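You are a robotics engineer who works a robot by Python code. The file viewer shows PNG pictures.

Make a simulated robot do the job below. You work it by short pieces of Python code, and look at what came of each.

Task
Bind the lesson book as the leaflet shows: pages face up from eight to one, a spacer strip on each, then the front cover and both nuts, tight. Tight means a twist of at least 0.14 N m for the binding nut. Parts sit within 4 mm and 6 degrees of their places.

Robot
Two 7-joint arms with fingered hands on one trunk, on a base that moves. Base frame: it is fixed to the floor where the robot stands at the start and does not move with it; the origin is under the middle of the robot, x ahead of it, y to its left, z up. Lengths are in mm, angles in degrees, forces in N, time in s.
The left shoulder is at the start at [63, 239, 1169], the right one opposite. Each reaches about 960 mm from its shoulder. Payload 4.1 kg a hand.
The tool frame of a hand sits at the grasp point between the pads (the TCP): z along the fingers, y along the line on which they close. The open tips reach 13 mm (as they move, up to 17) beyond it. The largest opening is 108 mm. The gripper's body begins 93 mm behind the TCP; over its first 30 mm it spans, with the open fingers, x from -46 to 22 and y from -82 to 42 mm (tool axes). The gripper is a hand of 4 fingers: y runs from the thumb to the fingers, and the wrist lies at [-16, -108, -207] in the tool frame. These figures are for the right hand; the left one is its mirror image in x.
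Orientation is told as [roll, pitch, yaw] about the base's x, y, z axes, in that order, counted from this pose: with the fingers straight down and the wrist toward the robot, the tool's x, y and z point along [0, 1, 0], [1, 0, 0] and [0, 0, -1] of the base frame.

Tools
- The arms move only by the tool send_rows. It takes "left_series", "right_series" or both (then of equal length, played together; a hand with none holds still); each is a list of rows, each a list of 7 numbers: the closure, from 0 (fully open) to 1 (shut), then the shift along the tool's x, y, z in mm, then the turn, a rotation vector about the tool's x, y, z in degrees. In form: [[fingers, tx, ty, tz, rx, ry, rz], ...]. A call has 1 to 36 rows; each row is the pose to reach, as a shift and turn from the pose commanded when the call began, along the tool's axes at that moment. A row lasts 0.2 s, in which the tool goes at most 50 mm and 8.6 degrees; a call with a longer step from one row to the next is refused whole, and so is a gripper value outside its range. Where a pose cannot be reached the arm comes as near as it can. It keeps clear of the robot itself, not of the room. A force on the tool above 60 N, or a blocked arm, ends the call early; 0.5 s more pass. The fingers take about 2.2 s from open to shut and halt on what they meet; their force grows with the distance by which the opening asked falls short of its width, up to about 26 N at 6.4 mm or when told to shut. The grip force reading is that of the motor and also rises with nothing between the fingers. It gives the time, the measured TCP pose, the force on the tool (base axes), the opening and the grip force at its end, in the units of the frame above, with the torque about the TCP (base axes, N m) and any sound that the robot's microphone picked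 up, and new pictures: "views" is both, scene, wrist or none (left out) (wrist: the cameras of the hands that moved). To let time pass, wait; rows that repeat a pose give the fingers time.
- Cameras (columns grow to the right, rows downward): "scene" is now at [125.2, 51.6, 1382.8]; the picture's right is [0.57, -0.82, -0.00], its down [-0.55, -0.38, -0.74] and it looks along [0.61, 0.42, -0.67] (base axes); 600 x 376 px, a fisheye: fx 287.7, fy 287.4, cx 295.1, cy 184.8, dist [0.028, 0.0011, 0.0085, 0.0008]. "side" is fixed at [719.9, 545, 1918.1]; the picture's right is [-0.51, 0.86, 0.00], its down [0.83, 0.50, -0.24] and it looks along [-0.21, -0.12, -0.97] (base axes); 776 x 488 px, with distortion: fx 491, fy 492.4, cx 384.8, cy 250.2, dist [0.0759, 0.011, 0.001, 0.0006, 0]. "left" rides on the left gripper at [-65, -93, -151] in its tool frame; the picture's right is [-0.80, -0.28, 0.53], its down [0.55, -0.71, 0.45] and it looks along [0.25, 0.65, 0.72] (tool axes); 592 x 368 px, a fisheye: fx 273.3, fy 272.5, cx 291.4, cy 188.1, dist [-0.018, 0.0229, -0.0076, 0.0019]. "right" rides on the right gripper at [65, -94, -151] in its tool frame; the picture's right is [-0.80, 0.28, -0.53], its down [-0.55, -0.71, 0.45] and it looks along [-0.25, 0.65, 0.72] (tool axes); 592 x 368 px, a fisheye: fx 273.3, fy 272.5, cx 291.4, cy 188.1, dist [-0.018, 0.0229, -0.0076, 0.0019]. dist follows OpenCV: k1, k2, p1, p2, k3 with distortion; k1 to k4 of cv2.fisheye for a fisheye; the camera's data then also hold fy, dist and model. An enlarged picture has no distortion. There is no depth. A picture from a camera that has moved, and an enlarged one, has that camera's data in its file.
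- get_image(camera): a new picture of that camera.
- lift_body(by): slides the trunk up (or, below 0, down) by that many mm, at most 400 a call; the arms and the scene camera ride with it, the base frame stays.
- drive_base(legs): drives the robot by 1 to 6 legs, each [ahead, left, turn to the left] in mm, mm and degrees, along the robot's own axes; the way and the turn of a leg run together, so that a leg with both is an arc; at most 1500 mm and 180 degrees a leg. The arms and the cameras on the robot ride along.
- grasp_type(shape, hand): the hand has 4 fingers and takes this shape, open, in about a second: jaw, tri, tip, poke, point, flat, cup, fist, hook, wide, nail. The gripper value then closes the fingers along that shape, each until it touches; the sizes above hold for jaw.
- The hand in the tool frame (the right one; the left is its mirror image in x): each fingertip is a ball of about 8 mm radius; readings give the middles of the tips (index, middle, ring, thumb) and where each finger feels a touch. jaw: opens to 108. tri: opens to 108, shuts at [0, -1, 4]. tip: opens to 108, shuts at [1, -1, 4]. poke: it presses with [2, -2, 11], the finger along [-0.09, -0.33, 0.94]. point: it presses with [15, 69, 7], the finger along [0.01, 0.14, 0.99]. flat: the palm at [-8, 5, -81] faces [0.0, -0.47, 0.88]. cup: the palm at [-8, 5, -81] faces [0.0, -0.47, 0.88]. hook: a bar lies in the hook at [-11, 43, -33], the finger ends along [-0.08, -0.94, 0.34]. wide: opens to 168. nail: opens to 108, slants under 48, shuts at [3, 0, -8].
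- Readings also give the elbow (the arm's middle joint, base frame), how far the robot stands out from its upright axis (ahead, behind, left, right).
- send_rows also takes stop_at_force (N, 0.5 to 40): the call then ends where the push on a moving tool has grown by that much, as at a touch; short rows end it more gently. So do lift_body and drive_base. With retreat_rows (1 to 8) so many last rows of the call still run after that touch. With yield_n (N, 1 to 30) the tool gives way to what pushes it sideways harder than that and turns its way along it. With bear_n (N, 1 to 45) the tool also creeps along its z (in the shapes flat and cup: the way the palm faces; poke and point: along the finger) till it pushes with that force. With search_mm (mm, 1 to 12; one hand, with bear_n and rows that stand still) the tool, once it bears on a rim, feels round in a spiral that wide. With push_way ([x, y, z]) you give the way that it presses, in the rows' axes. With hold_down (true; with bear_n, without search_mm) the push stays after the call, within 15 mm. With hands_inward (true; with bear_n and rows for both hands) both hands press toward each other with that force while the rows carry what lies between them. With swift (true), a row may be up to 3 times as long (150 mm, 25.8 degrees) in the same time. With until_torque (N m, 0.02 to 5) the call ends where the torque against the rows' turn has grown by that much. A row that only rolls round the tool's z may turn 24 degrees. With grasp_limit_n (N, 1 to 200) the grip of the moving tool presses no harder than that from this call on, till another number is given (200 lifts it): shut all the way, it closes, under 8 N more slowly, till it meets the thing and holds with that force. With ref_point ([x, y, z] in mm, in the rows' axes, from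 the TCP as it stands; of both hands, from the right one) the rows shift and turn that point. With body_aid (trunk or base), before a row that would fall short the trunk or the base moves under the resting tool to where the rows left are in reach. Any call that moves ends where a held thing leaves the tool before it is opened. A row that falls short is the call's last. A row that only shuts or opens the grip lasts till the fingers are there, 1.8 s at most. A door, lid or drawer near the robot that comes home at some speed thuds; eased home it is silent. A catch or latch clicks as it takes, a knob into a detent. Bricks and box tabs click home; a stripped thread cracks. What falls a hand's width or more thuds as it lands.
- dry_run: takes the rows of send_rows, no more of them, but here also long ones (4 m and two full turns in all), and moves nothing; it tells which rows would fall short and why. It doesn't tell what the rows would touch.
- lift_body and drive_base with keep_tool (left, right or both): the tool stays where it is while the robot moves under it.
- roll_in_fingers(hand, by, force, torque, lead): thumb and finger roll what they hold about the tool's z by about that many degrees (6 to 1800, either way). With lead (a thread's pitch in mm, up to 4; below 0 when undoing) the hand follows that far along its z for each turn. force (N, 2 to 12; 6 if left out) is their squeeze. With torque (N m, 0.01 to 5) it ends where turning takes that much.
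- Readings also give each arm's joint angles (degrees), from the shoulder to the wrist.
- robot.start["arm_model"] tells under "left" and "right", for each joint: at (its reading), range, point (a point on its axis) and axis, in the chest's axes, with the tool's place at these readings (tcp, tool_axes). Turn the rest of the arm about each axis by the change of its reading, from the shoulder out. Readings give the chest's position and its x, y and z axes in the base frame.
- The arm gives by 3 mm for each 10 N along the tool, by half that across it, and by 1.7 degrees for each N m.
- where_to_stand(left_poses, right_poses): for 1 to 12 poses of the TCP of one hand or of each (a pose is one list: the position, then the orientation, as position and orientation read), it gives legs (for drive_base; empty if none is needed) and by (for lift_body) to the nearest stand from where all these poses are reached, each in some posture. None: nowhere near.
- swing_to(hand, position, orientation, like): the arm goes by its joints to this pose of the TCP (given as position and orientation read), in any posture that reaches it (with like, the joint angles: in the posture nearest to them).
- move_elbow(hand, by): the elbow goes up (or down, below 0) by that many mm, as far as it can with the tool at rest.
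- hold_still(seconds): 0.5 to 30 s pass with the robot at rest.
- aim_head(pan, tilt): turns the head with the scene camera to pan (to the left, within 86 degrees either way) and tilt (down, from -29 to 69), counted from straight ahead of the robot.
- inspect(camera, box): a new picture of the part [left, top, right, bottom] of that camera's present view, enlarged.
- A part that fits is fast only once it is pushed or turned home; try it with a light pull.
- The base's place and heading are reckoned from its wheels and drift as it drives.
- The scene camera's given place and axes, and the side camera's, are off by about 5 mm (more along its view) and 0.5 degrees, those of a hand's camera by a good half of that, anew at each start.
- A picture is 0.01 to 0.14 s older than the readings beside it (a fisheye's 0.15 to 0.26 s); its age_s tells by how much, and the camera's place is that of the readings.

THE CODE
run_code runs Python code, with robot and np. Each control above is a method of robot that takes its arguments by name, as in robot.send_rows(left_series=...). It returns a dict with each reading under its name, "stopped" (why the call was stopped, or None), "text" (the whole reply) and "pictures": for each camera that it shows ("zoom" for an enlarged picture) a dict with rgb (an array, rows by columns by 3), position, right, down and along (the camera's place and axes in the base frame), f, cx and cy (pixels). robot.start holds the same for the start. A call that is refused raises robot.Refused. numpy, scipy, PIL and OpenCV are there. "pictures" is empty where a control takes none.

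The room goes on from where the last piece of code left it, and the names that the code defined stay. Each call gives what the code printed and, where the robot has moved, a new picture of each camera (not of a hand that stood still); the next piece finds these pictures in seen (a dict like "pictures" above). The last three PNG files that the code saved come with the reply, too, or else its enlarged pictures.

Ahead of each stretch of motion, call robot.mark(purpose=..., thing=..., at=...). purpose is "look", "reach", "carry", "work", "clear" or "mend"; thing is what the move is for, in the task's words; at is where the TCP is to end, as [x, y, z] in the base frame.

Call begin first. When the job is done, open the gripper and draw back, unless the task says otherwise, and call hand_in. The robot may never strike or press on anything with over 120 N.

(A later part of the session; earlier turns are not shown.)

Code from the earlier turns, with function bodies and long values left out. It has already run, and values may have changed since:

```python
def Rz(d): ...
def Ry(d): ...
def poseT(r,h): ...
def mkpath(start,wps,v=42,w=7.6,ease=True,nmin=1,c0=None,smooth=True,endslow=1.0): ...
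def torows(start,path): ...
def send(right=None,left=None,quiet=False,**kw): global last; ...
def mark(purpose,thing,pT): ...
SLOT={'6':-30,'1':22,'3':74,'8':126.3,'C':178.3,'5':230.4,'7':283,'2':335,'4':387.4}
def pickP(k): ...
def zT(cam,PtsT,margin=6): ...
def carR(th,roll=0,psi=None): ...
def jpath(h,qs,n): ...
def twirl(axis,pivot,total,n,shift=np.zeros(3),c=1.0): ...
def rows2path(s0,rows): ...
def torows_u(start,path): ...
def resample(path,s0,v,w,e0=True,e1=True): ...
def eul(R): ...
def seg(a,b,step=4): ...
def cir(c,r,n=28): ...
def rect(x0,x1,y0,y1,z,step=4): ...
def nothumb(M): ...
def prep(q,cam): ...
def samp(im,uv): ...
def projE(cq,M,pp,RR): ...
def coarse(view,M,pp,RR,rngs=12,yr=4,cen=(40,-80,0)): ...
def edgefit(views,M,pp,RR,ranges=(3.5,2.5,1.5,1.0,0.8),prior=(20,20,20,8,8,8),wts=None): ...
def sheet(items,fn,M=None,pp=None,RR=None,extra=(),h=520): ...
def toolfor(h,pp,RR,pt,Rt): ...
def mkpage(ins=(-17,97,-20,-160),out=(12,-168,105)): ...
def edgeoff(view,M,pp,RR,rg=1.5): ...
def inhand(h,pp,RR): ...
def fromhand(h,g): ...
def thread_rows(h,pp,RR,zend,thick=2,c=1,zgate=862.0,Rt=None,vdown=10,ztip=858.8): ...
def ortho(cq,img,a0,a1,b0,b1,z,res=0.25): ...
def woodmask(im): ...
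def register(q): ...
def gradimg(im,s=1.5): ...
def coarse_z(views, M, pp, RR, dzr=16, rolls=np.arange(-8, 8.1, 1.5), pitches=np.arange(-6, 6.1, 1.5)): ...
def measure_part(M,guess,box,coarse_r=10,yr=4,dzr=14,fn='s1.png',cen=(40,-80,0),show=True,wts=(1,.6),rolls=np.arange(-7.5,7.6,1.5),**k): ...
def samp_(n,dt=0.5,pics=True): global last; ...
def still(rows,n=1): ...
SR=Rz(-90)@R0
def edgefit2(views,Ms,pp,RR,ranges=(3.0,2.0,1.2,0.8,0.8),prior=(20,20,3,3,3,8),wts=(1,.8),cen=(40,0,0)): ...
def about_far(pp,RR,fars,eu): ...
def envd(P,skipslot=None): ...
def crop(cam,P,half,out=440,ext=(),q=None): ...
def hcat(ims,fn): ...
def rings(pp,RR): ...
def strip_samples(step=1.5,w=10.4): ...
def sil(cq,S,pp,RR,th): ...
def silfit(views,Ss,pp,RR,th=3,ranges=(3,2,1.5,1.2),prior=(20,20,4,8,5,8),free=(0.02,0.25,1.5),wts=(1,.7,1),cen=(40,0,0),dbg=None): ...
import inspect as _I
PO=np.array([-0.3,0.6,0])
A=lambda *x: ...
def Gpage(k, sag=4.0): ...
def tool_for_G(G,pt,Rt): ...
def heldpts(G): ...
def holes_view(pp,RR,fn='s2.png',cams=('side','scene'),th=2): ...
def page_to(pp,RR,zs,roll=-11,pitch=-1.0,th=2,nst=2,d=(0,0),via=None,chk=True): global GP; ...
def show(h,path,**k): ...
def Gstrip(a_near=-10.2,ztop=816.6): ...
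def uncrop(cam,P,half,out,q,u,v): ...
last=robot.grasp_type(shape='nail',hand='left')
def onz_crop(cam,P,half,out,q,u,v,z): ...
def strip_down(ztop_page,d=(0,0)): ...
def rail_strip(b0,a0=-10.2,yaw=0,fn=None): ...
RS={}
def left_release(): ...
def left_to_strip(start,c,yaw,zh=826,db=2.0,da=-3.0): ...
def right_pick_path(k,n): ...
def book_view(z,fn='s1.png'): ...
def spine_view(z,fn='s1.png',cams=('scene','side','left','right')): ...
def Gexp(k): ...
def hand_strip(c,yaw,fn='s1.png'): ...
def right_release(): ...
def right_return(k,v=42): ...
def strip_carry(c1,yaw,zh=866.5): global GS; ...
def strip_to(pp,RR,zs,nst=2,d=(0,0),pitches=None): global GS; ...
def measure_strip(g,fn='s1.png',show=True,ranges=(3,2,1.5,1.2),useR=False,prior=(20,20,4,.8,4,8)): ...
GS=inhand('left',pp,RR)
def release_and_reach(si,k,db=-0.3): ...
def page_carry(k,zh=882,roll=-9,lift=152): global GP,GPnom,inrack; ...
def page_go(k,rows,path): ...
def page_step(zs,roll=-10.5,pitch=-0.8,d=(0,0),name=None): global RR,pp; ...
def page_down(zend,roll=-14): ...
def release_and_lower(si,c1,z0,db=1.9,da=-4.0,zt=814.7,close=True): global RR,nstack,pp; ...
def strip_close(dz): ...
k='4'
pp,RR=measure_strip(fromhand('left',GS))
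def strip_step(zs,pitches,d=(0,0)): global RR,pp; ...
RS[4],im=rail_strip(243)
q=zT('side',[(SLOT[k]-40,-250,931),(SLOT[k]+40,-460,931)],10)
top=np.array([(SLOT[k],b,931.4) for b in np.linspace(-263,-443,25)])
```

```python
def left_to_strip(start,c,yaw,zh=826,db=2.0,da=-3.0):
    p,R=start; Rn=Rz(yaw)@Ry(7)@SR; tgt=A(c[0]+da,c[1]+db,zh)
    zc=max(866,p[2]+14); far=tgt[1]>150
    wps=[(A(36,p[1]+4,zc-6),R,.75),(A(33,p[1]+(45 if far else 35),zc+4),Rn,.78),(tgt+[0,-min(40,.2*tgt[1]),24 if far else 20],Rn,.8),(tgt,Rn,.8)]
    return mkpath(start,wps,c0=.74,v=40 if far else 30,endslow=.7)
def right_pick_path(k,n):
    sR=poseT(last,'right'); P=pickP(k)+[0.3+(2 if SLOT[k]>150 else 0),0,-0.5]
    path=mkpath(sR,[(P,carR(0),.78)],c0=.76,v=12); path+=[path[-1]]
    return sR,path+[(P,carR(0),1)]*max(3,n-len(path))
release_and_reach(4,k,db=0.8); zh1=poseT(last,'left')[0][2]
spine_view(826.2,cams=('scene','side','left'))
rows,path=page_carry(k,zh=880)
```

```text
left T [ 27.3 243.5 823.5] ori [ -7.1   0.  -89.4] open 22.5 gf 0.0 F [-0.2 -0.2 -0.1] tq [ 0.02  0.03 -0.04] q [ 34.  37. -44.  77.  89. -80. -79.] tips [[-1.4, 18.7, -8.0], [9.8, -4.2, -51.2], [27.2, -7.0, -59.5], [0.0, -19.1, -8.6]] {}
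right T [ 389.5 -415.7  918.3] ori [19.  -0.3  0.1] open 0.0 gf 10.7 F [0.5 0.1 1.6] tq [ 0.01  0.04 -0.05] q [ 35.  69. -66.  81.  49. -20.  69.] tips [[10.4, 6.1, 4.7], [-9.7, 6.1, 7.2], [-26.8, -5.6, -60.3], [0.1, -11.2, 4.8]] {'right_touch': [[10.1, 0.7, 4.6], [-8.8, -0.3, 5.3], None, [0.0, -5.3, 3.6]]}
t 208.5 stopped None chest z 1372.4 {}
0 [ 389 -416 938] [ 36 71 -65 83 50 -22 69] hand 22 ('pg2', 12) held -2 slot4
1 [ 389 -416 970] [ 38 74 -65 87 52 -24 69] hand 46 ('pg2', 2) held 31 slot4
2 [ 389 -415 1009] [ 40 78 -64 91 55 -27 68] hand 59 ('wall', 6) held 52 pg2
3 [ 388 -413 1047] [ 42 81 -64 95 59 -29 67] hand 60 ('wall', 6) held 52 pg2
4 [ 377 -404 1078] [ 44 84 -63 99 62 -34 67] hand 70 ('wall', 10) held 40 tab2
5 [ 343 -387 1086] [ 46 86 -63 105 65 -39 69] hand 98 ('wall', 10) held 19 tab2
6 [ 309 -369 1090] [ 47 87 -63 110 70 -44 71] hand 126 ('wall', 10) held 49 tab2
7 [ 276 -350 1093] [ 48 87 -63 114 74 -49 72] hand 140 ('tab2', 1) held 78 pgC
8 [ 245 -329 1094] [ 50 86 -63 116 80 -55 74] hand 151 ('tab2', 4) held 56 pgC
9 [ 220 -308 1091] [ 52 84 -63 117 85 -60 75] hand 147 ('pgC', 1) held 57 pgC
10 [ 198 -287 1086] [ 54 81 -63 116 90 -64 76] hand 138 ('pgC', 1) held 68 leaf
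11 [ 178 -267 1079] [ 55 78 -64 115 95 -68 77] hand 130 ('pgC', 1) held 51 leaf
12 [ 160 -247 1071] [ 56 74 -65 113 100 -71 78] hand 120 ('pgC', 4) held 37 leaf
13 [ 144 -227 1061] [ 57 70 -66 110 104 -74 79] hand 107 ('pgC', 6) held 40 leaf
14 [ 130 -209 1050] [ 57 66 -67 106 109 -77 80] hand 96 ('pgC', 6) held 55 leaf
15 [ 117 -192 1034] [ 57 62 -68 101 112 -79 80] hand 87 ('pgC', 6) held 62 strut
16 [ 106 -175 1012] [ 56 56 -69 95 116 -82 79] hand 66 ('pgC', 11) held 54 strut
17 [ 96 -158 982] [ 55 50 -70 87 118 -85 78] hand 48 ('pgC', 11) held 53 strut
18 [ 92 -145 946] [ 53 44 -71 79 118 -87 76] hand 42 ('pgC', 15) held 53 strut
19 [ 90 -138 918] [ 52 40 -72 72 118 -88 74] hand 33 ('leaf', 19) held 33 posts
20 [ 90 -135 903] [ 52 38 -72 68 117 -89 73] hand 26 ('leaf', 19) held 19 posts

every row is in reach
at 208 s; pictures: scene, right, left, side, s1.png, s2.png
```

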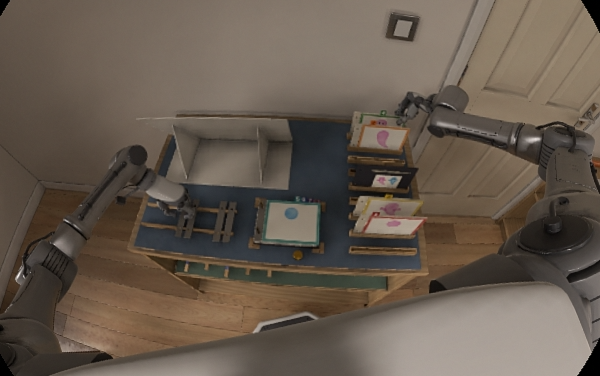

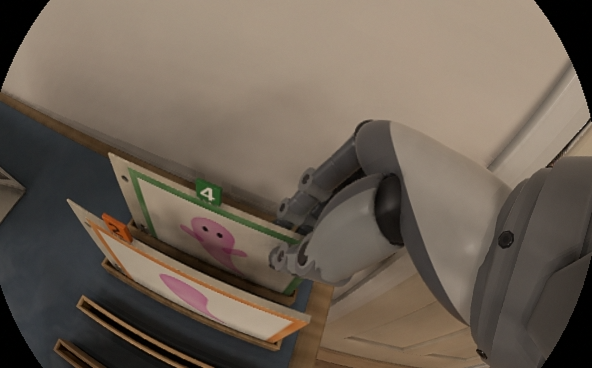

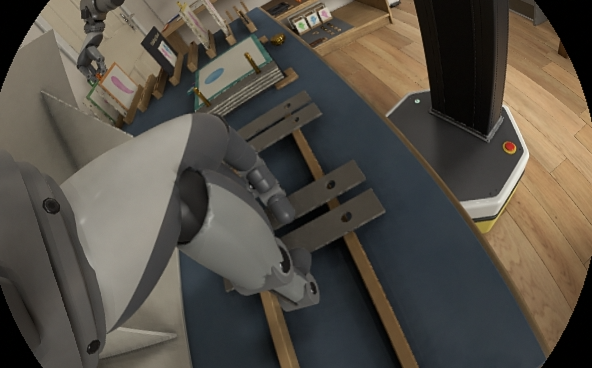

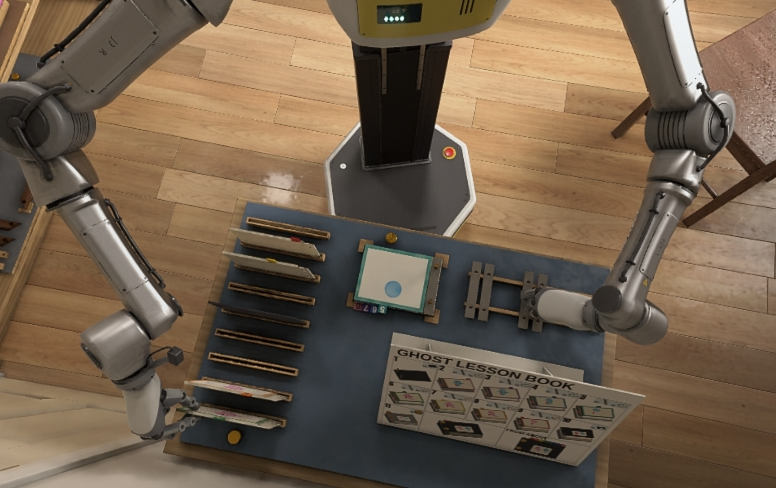

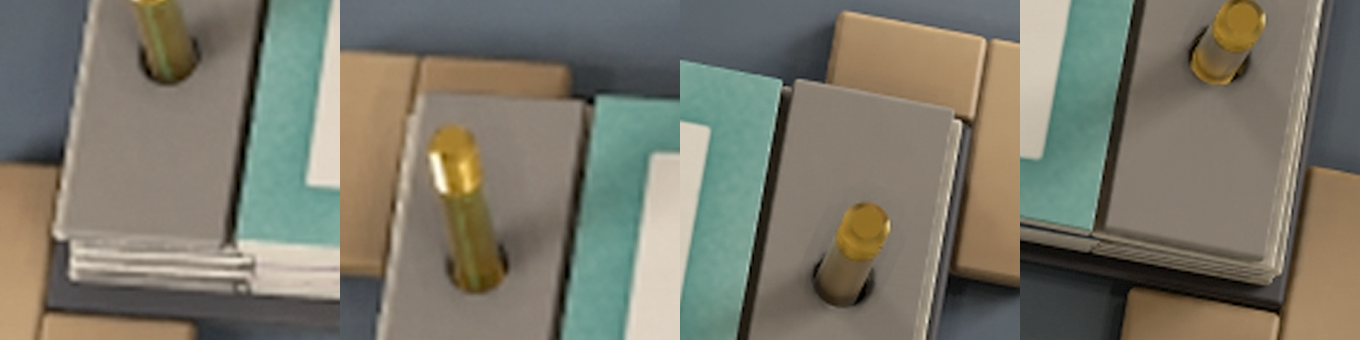

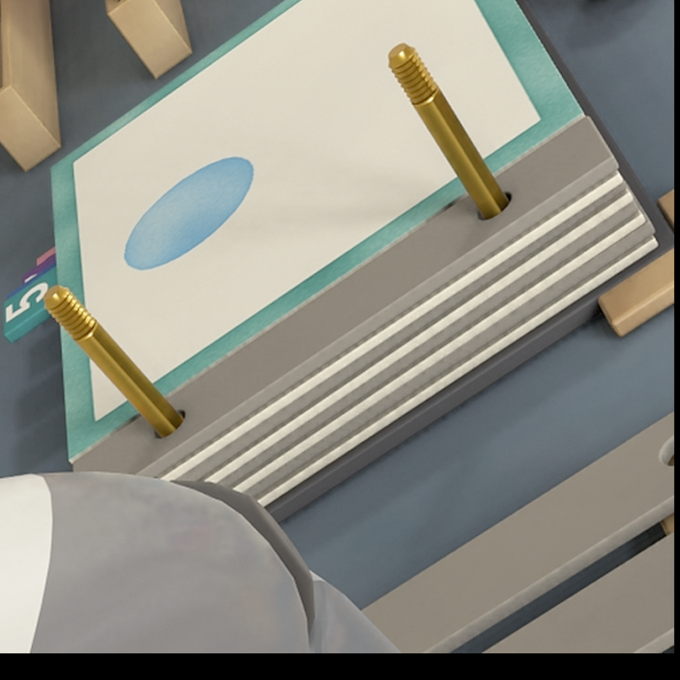

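```python
pp,RR=page_go(k,rows,path)
```

```text
right T [  86.5 -134.8  902. ] ori [-75.   81.4 -94.3] open 0.0 gf 15.6 F [-0.6  0.1 -0.7] tq [-0.07 -0.05  0.02] q [ 52.  39. -74.  70. 118. -87.  72.] tips [[9.9, 4.2, 3.7], [-9.0, 4.6, 3.8], [-27.3, -4.1, -70.4], [1.0, -9.9, 3.2]] {'right_touch': [[9.7, 0.9, 5.0], [-8.0, -0.2, 4.9], None, [0.3, -4.4, 2.7]]}
t 214.3 stopped None chest z 1375.8 {}
guess [ -4.7   0.5 878.9] [-9.  -1.   0.5]
part [ -4.94   4.03 875.16] [-10.93  -0.7    0.21] far hole [ 75.05   4.33 876.14] (0.12, 0.92) reg [[0.01, 0.78], [0.46, 0.51]]
part [ -4.95   4.   875.16] [-10.94  -0.71   0.22] far hole [ 75.04   4.31 876.15] (0.12, 0.93) reg [[0.02, 0.78], [0.46, 0.51]]
at 214 s; pictures: scene, right, side, s1.png
```

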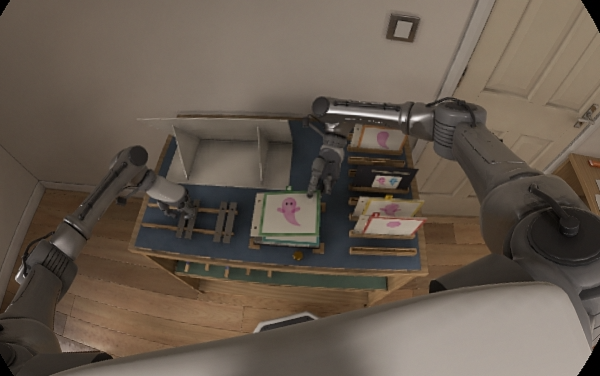

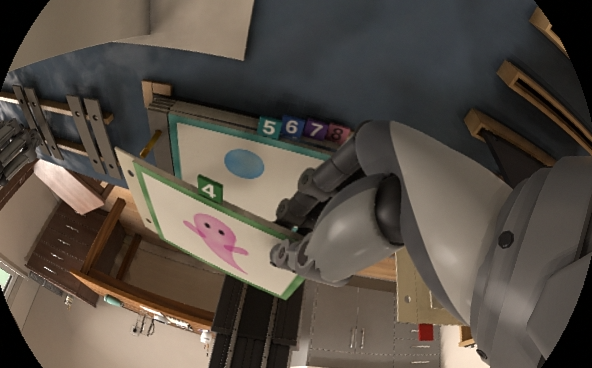

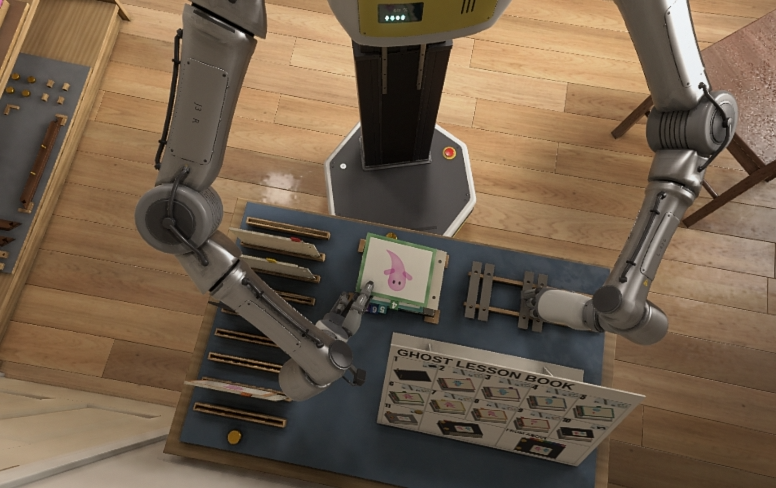

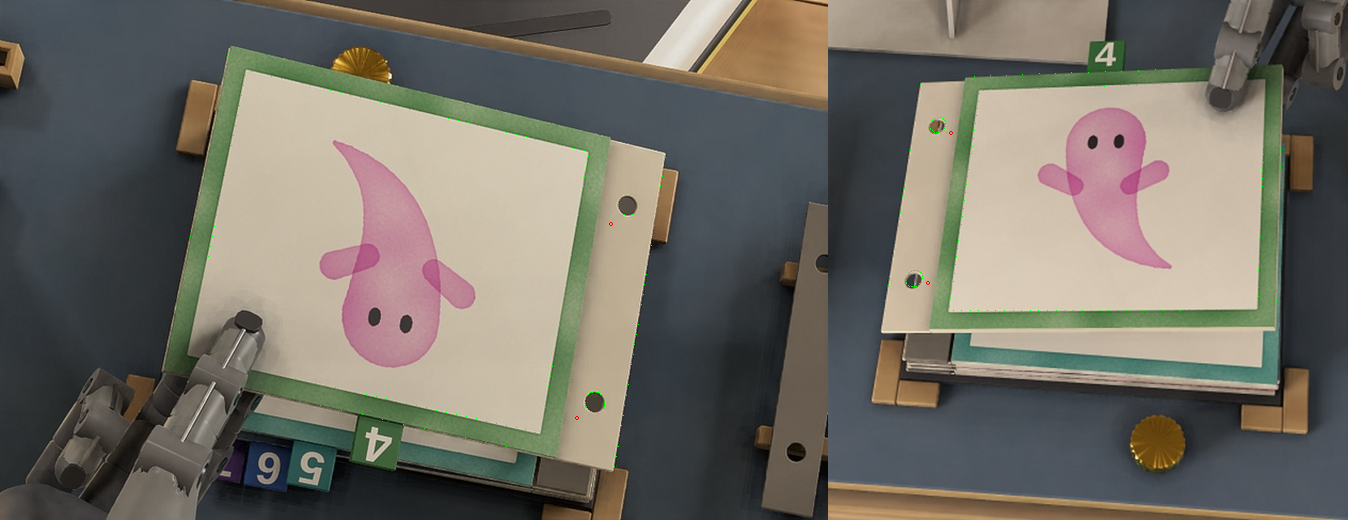

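```python
page_step([867,863],roll=-10.8)
```

```text
[[ 1.  -1.   7.5 -5.  -0.   0.2 -0.2]
 [ 1.  -0.4 11.4 -4.8 -0.   0.2 -0.2]]
right T [  92.  -140.6  891.5] ori [-75.1  81.4 -95. ] open 0.0 gf 15.1 F [-0.1  0.9 -0.9] tq [-0.   -0.01  0.02] q [ 52.  38. -74.  66. 118. -87.  71.] tips [[8.7, 6.1, 4.2], [-9.0, 4.6, 3.8], [-27.3, -4.1, -70.4], [1.0, -9.9, 3.2]] {'right_touch': [[9.4, 0.9, 5.3], [-9.1, -0.3, 5.6], None, [0.0, -5.0, 2.4]]}
t 215.6 stopped None chest z 1375.8 {}
part [ -0.18  -0.94 863.04] [-11.91   0.02   0.03] far hole [ 79.82  -0.89 863.02] (0.12, 0.93) reg [[0.04, 0.78], [0.49, 0.51]]
at 216 s; pictures: scene, right, side, s2.png
```

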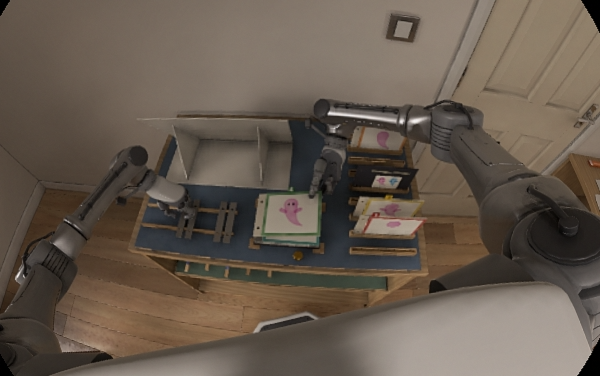

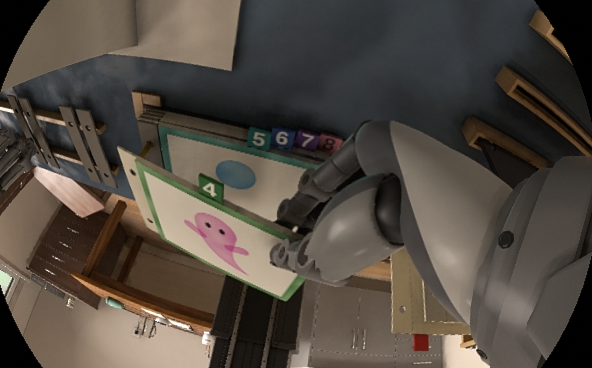

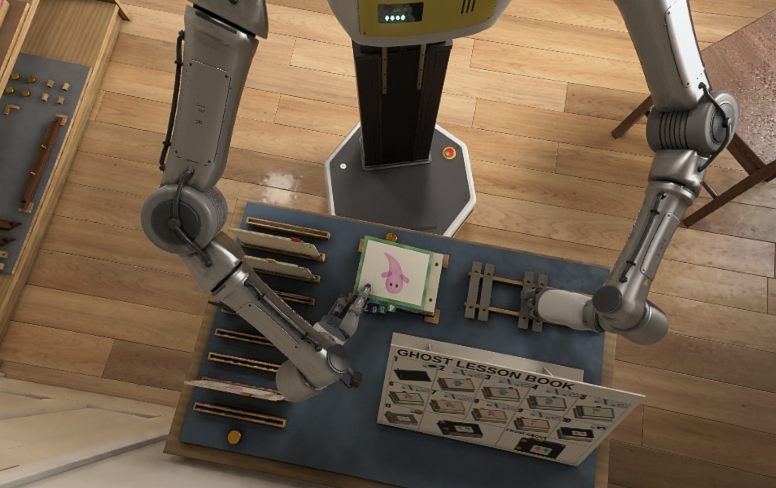

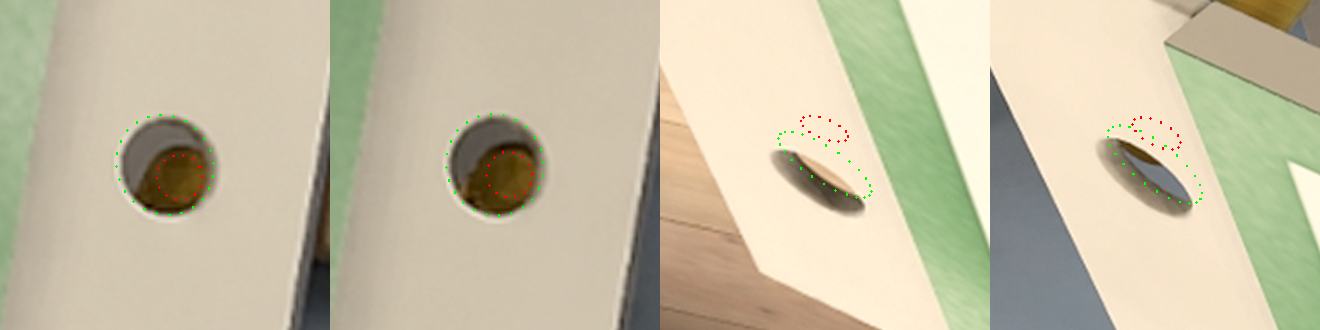

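```python
page_step([861.5,859,855.5],roll=-11.7,pitch=-.2,d=(0.2,-0.2))
def through(): return pp[2]<858.3 and (pp+80*RR[:,0])[2]<859.8 and np.hypot(*(pp-PO)[:2])<1.3 and np.hypot(*(pp+80*RR[:,0]-PO-[80,0,0])[:2])<1.3
print(through())
if through():
    page_down(837.5); zh2=poseT(last,'left')[0][2]; c1=hand_strip(*RS[4]); print(zh1,zh2)
```

```text
[[ 1.   1.3  0.2  0.4 -0.1  0.1 -0.3]
 [ 1.   1.7  2.7  0.5 -0.1  0.1 -0.3]
 [ 1.   2.2  6.1  0.6 -0.1  0.1 -0.3]]
right T [  92.5 -138.2  885.6] ori [-75.   81.4 -95. ] open 0.0 gf 15.1 F [ 0.2 -0.5 -1.3] tq [-0.06 -0.03  0.03] q [ 52.  37. -74.  64. 118. -88.  70.] tips [[9.0, 6.5, 5.1], [-9.0, 4.6, 3.8], [-27.3, -4.1, -70.4], [1.0, -9.9, 3.2]] {'right_touch': [[10.4, 1.6, 4.7], [-9.4, 0.0, 4.8], None, [0.4, -4.5, 3.7]]}
t 217.1 stopped None chest z 1375.8 {}
part [  0.66   0.21 855.05] [-12.35  -0.27   0.29] far hole [ 80.66   0.61 855.43] (0.1, 0.92) reg [[0.12, 0.84], [0.56, 0.59]]
True
0 [ 91 -137 874] [ 51 35 -74 62 116 -88 71] hand 13 ('stack2', 6) held 99 

right T [  91.6 -136.7  873.9] ori [-70.   80.2 -90.3] open 0.0 gf 15.0 F [ 0.6 -0.4 -0.8] tq [ 0.01  0.01 -0.01] q [ 51.  36. -74.  64. 116. -87.  70.] tips [[9.0, 6.5, 5.1], [-9.0, 4.6, 3.8], [-27.3, -4.1, -70.4], [1.0, -9.9, 3.2]] {'right_touch': [[9.3, 0.9, 5.0], [-9.1, 0.7, 4.6], None, [-0.2, -5.9, 3.2]]}
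t 218.4 stopped None chest z 1375.8 {}
hand cam: centre [ 28.47 239.6  816.6 ] yaw 0.19 [(106, 0.23)] in tool [3.01 5.12 5.88]
823.5 822.8
at 218 s; pictures: scene, right, side, s2.png, s1.png
```

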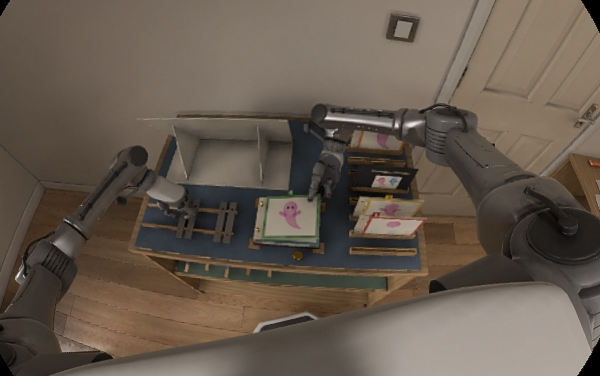

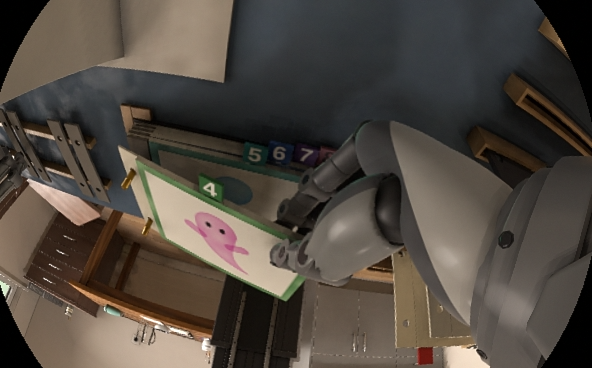

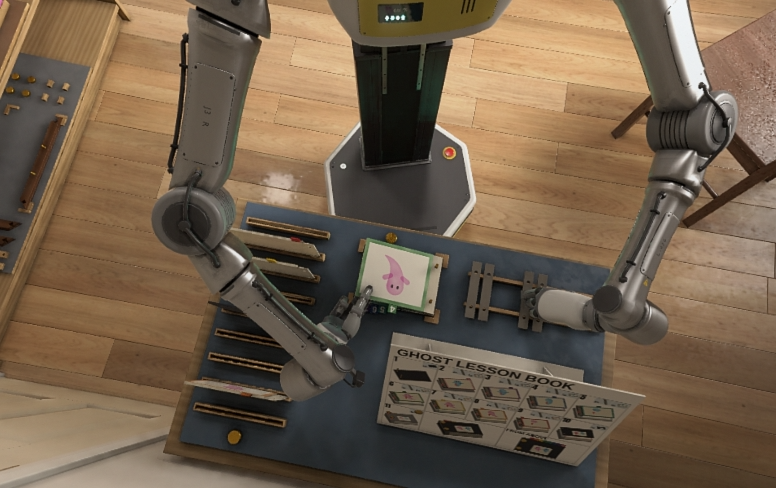

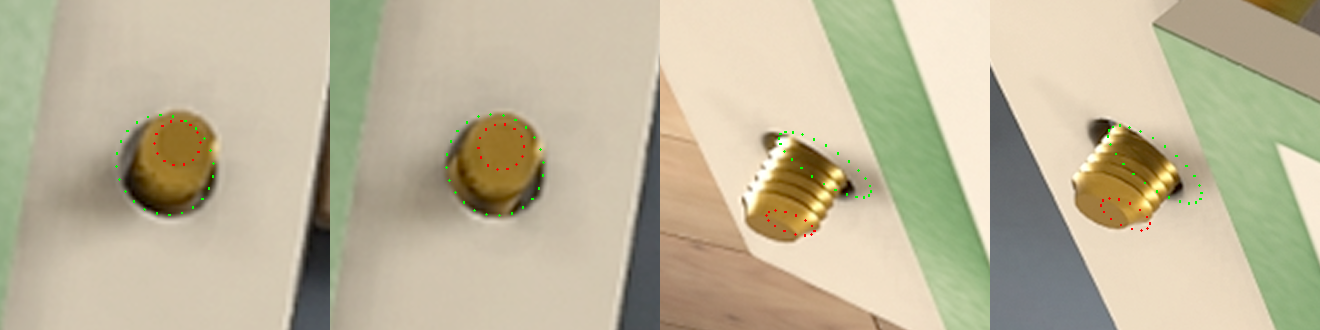

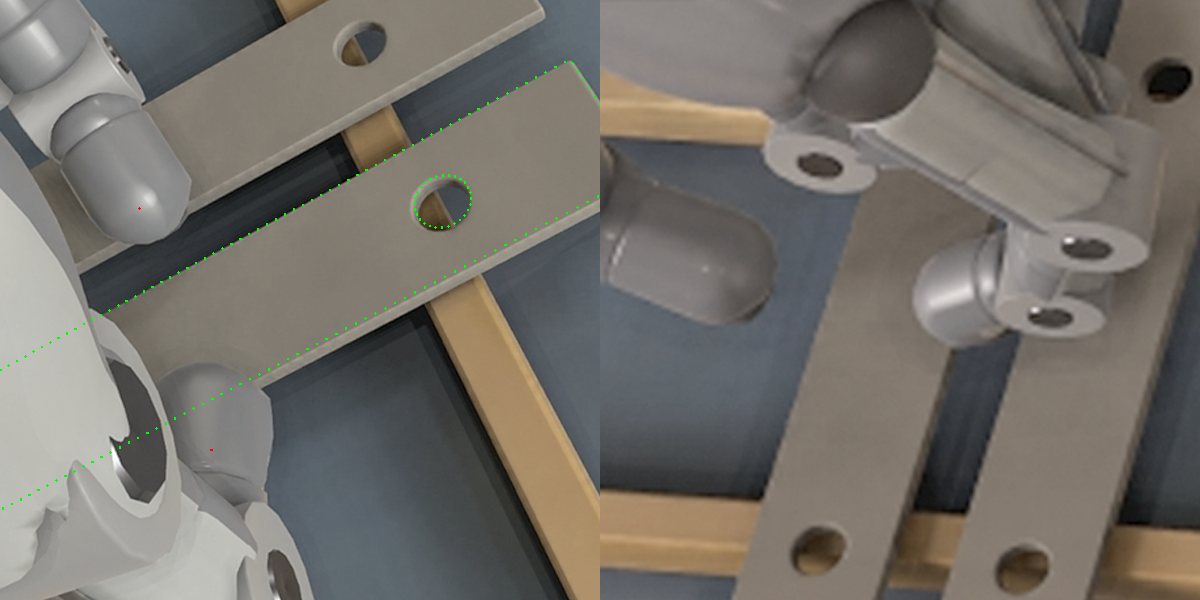

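```python
src=_I.getsource(release_and_lower).replace("Ry(6)","Ry(7)").replace("Ry(3)","Ry(7)"); exec(src)
c1=release_and_lower(4,c1,823.3,db=2.6,zt=815.1)
```

```text
left T [ 26.5 242.5 816.6] ori [ -6.6   0.  -90.1] open 21.7 gf 0.1 F [-0.6  1.3  2.7] tq [0.   0.01 0.03] q [ 34.  37. -45.  76.  89. -79. -80.] tips [[-2.1, 17.5, -7.5], [9.8, -4.2, -51.2], [27.2, -7.0, -59.5], [0.0, -19.1, -8.6]] {'left_touch': [[-1.5, 20.8, -0.9], None, None, None]}
right T [ 146.7 -138.   883.3] ori [-70.1  80.4 -90.6] open 18.0 gf 0.0 F [-0.7 -0.2  0.5] tq [ 0.01  0.03 -0.01] q [ 55.  28. -72.  41. 115. -96.  60.] tips [[9.3, 16.0, 5.4], [-8.2, 16.2, 3.6], [-26.7, -6.2, -59.0], [-0.2, -16.9, 1.8]] {}
t 220.1 stopped None chest z 1375.9 {}
part [  0.28   1.05 828.18] [ 0.14 -0.22 -0.17] far hole [ 80.28   0.8  828.48] (0.11, 0.91) reg [[-0.03, 0.56], [0.42, 0.25]]
hand cam: centre [ 28.71 240.93 816.6 ] yaw 0.19 [(97, 0.15)] in tool [ 2.17  1.52 -0.25]
at 220 s; pictures: scene, right, left, side, s2.png, s1.png
```

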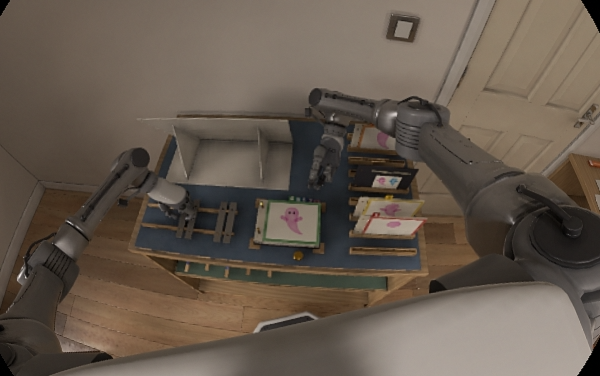

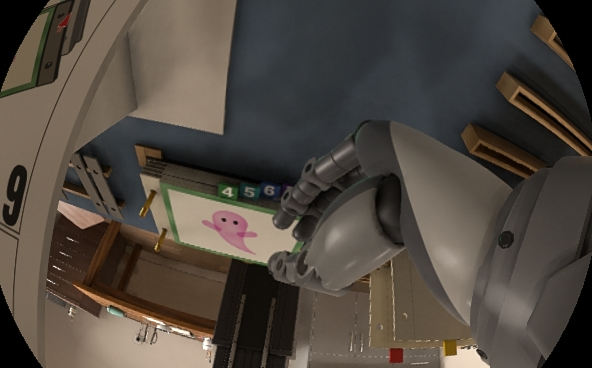

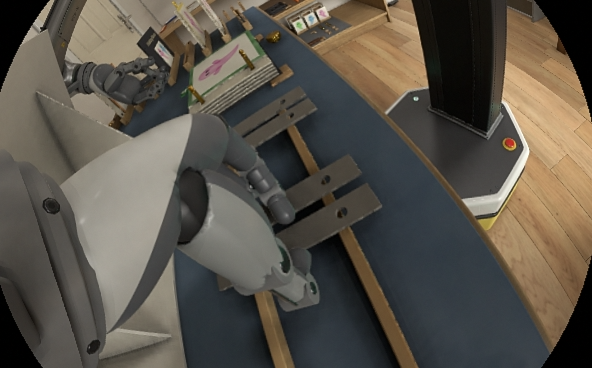

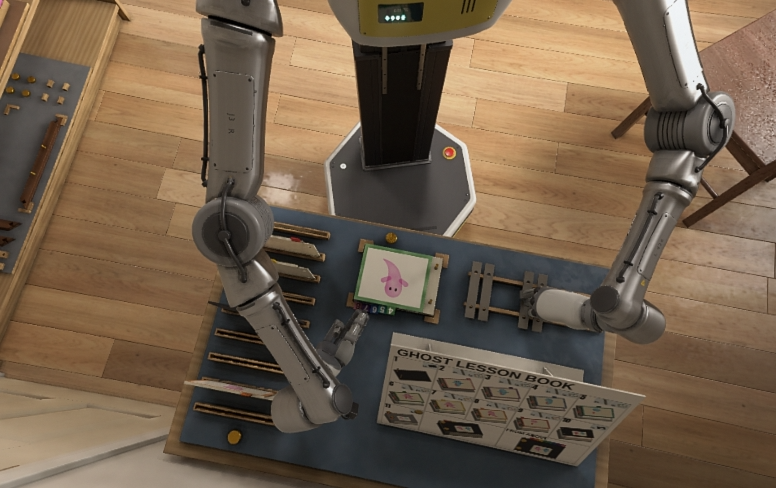

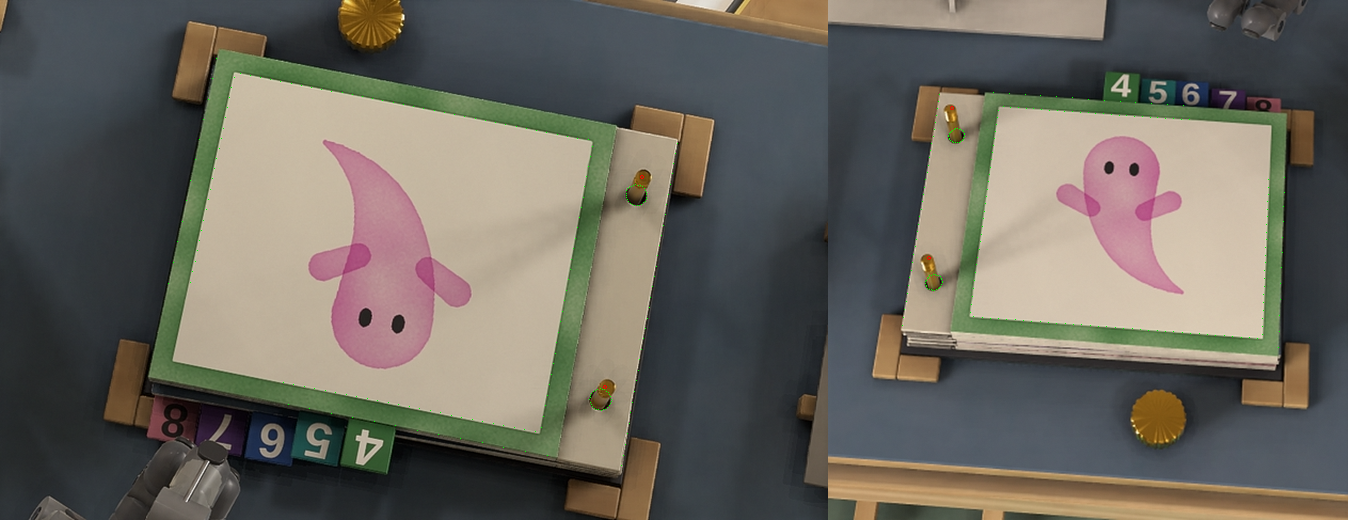

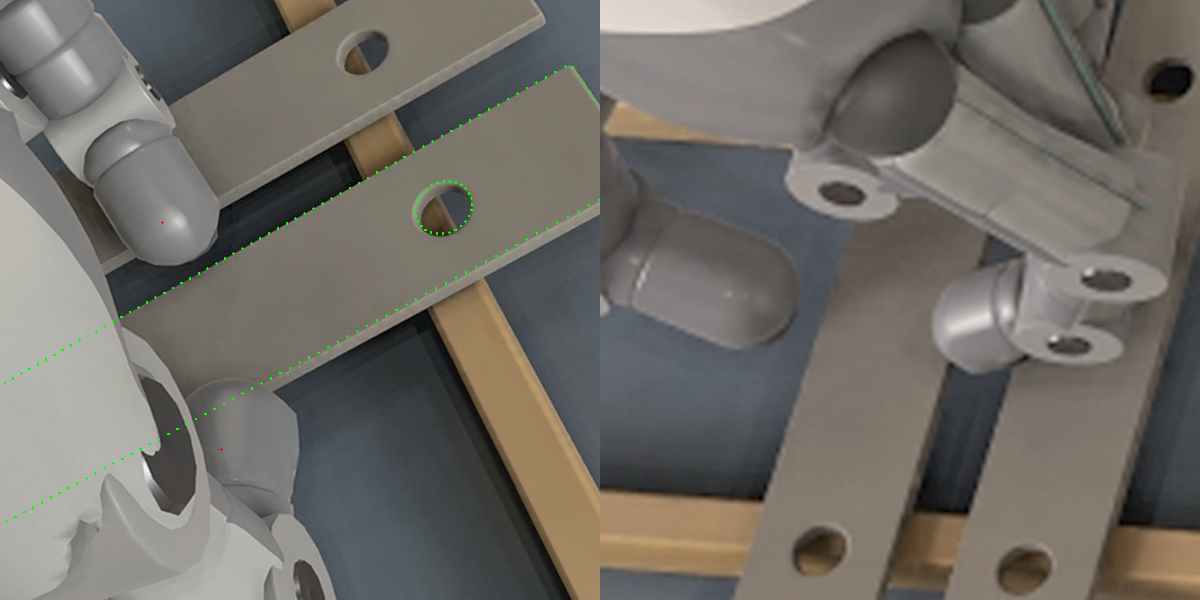

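```python
strip_close(0)
c1=hand_strip(*RS[4])
k='3'; sR,ret=right_return(k); show('right',ret+[(pickP(k),carR(0),.78)]); print(robot.dry_run(right_series=torows(sR,ret+[(pickP(k),carR(0),.78)]))['text'][:160])
```

```text
left T [ 26.8 242.3 816.5] ori [ -6.6   0.  -90. ] open 12.8 gf 4.6 F [-0.3 -0.6  1.4] tq [-0.03 -0.01  0.02] q [ 34.  37. -45.  76.  89. -79. -80.] tips [[-2.9, 14.1, -7.2], [9.3, -4.1, -58.0], [26.7, -6.5, -66.6], [-1.0, -16.3, -9.0]] {'left_touch': [[1.4, 10.1, -0.8], None, None, [3.4, -10.7, -0.7]]}
t 221.6 stopped None chest z 1375.8 {}
hand cam: centre [ 28.84 242.8  816.6 ] yaw -0.74 [(86, 0.09)] in tool [ 2.04 -0.54 -0.34]
0 [ 145 -141 903] [ 56 31 -71 47 116 -96 63] hand 49 ('pg2', 22) held 99 
1 [ 139 -152 934] [ 56 38 -71 62 117 -93 68] hand 40 ('pgC', 11) held 99 
2 [ 131 -178 964] [ 55 47 -71 76 117 -89 71] hand 21 ('pgC', 11) held 99 
3 [ 123 -211 986] [ 54 56 -70 87 115 -85 73] hand 33 ('pgC', 7) held 99 
4 [ 116 -247 1000] [ 53 64 -69 98 112 -80 72] hand 41 ('pgC', 6) held 99 
5 [ 109 -282 1002] [ 50 71 -69 106 107 -74 72] hand 49 ('pgC', 6) held 99 
6 [ 104 -313 1003] [ 47 78 -68 113 102 -67 71] hand 45 ('tab3', 1) held 99 
7 [ 99 -341 1004] [ 43 84 -68 119 96 -60 70] hand 43 ('tab3', 1) held 99 
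8 [ 95 -365 1005] [ 39 90 -67 124 89 -53 71] hand 46 ('tab3', 1) held 99 
9 [ 91 -382 1005] [ 34 95 -68 129 78 -45 75] hand 50 ('tab3', 0) held 99 
10 [ 88 -396 1003] [ 29 98 -68 132 64 -37 82] hand 54 ('tab3', 0) held 99 
11 [ 85 -408 998] [ 21 101 -67 133 44 -30 94] hand 50 ('pg3', 1) held 99 
12 [ 82 -417 992] [ 10 102 -64 132 18 -26 111] hand 44 ('pg3', 1) held 99 
13 [ 79 -421 984] [ -2 100 -56 129 -6 -26 127] hand 36 ('pg3', 1) held 99 
14 [ 76 -419 973] [-10 96 -50 128 -18 -29 134] hand 25 ('pg3', 1) held 99 
15 [ 74 -417 965] [-15 93 -46 127 -23 -31 134] hand 18 ('pg3', 1) held 99 
16 [ 74 -417 917] [-15 84 -47 121 -23 -30 128] hand -6 ('pg3', 0) held 99 

every row is in reach
right fingertips at the last pose, as now bent (base frame): [[688.0, 175.0, 915.0], [693.0, 158.0, 911.0], [684.0, 115.0, 965.0], [660.0,
at 222 s; pictures: scene, left, side, s1.png
```

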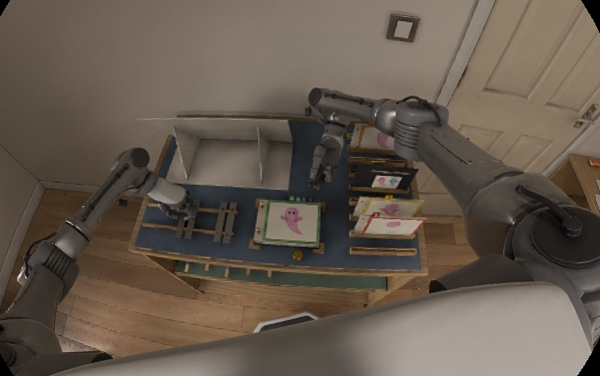

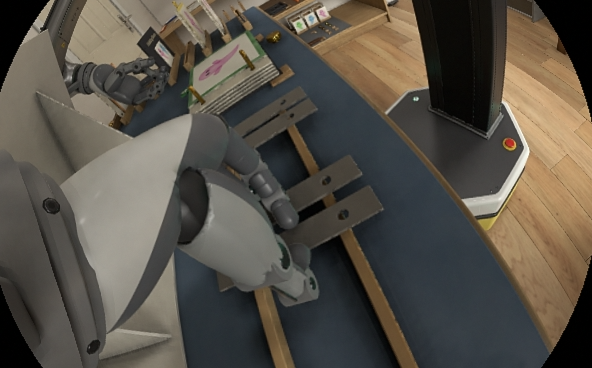

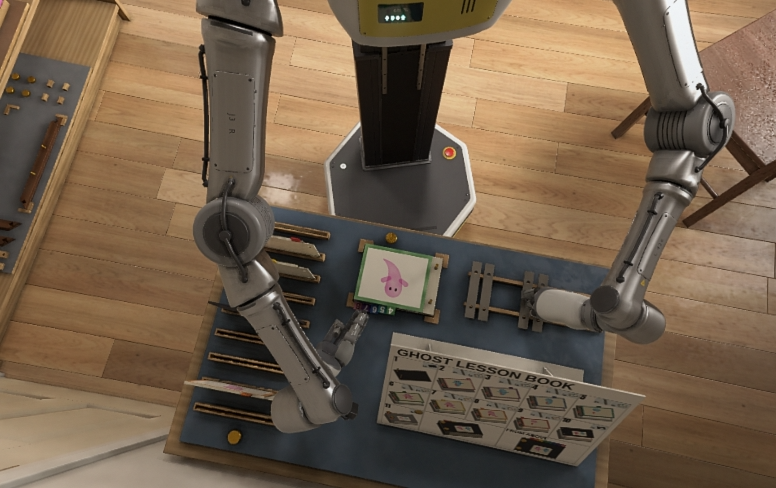

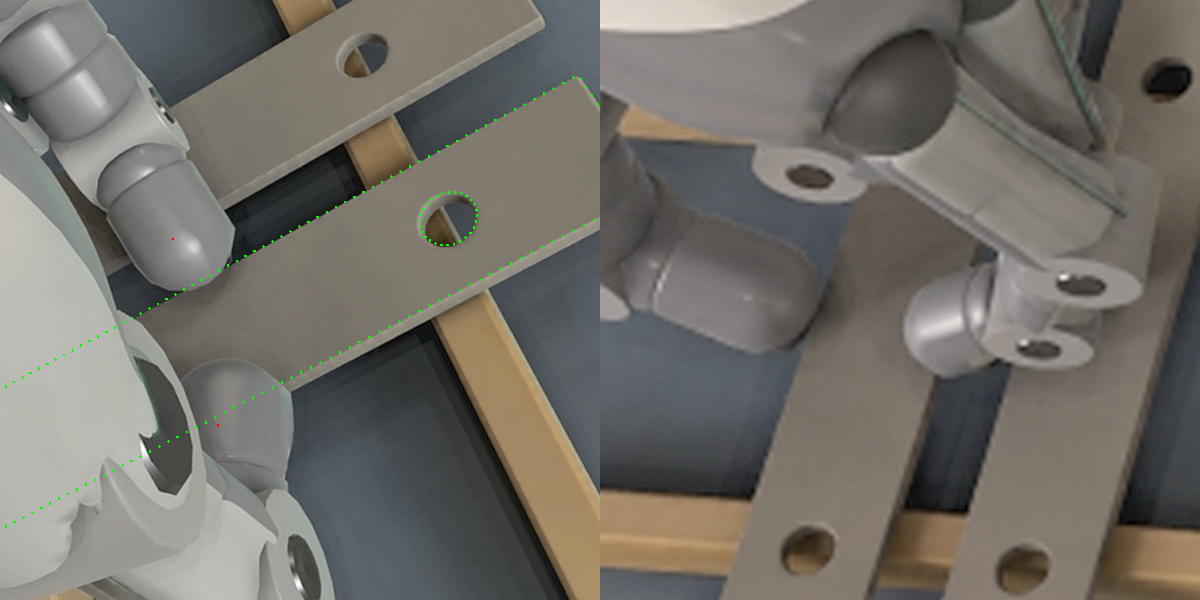

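```python
def strip_carry(c1,yaw,zh=867,pitch=-1.5):
    global GS
    sL=poseT(last,'left'); p,R=sL; Rr=Rz(yaw)@Ry(pitch)
    GS=inhand('left',c1+[1.2,0,0.3]-40*Rr[:,0],Rr)
    ph,Rh=tool_for_G(GS,(PO[0],PO[1],zh),np.eye(3))
    lift=[(p+[0,0,z],R,1) for z in (3,8,16)]
    wps=[(A(p[0]+3,p[1]-min(55,.3*p[1]),864),R,1),(ph+[0,min(40,.3*p[1]),11],Rh,1),(ph,Rh,1)]
    return sL,lift+mkpath(lift[-1][:2],wps,c0=1,v=34 if p[1]>150 else 24,endslow=.6)
def carry_and_return(c1,yaw):
    global pp,RR
    sL,pathL=strip_carry(c1,yaw)
    mark('carry','spacer strip',pathL[-1][0])
    send(left=still(torows(sL,pathL),2),right=torows(sR,ret))
    pp,RR=measure_strip2(fromhand('left',GS))
carry_and_return(c1+[0,-0.9,0],-1.3)
```

```text
left T [ 36.1   0.5 864.2] ori [ -8.4  -0.1 -88.7] open 12.6 gf 5.0 F [ 1.   0.1 -0.8] tq [0.02 0.   0.01] q [ 36.  23. -53.  95.  75. -75. -46.] tips [[-2.9, 14.1, -7.2], [8.9, -2.1, -60.8], [26.8, -5.9, -69.3], [-1.0, -16.3, -9.0]] {'left_touch': [[2.7, 10.5, 0.1], None, None, [4.4, -11.4, -1.3]]}
right T [  71.1 -415.8  965.7] ori [18.7 -0.1  0.1] open 26.0 gf 0.0 F [-0.8  0.1 -0.1] tq [0.03 0.02 0.  ] q [ -2.  98. -62. 127. -30. -32. 144.] tips [[8.6, 20.6, 4.5], [-8.7, 21.0, 3.5], [-26.7, -6.2, -59.0], [-1.2, -21.0, 3.5]] {}
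t 225.8 stopped None chest z 1368.9 {}
strip [ -0.92  -0.44 865.42] [ 0.37 -0.95  0.05] far hole [ 79.06  -0.37 866.74] [(70, 0.16), (90, 0.14), (84, 0.08)] offs [[0.1, 0.1, 0.0], [-0.2, -1.0, -0.1]]
at 226 s; pictures: scene, right, left, side, s1.png
```

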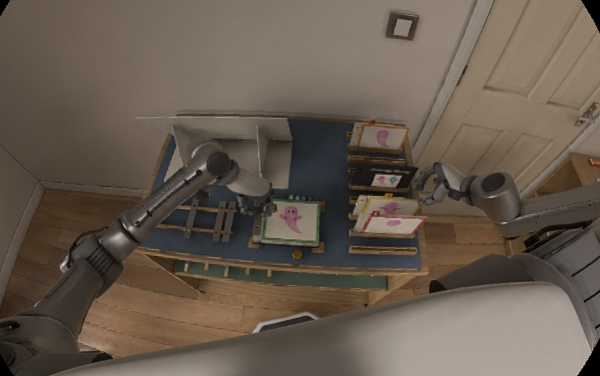

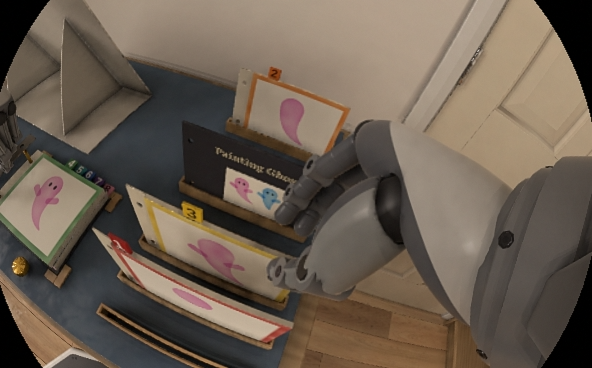

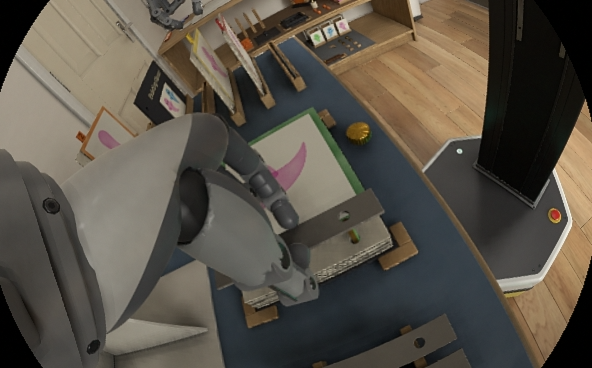

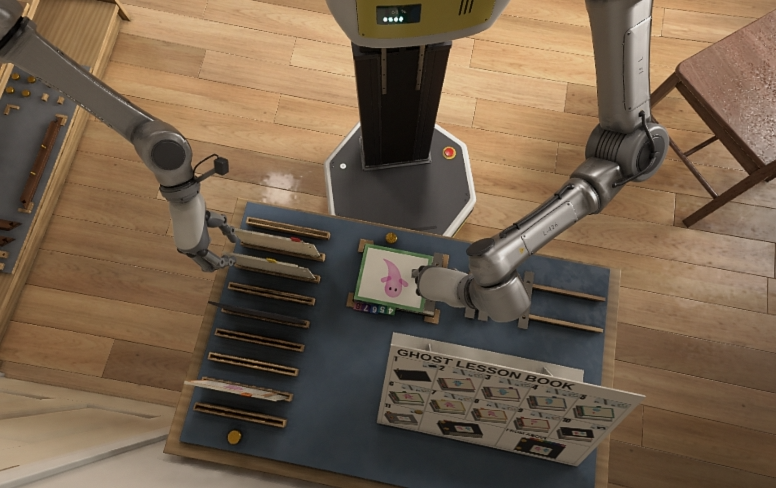

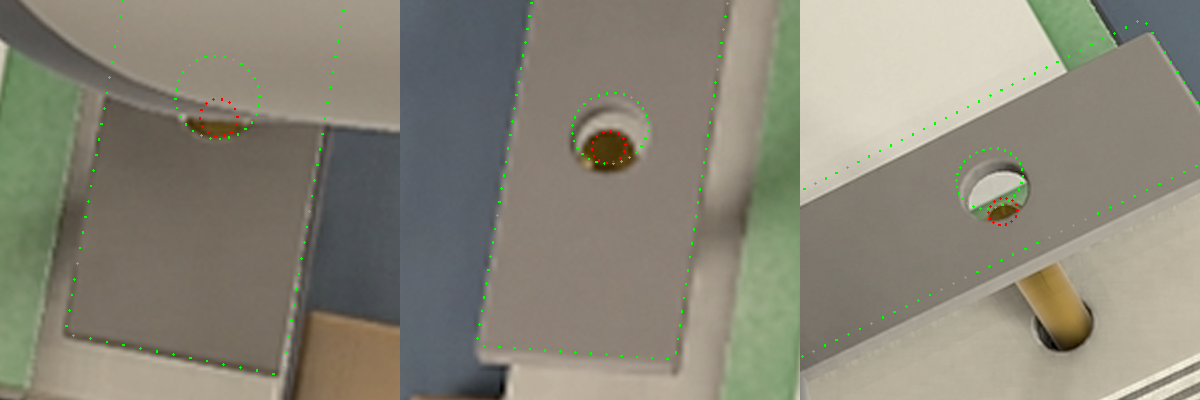

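```python
strip_step([864.5,861.5],[-1,-1],d=(0.3,0))
```

```text
[[ 1.    1.05 -0.98  0.74  0.01  0.05  0.05]
 [ 1.    1.49 -0.98  3.71  0.01  0.05  0.05]]
left T [ 37.1   0.6 861.5] ori [ -8.4  -0.1 -88.7] open 12.6 gf 5.4 F [-0.3  1.  -0.1] tq [-0.01 -0.03  0.01] q [ 36.  23. -53.  94.  75. -75. -47.] tips [[-2.9, 14.1, -7.2], [8.9, -2.1, -60.8], [26.8, -5.9, -69.3], [-1.0, -16.3, -9.0]] {'left_touch': [[1.9, 9.3, 0.0], None, None, [3.8, -10.6, -1.6]]}
t 226.7 stopped None chest z 1368.9 {}
strip [  0.46   0.91 861.15] [ 0.62 -1.93 -0.11] far hole [ 80.42   0.76 863.84] [(73, 0.15), (91, 0.17), (84, 0.17)] offs [[-0.0, 0.0, -0.0], [-1.9, -1.0, 0.6]]
at 227 s; pictures: scene, left, side, s1.png
```

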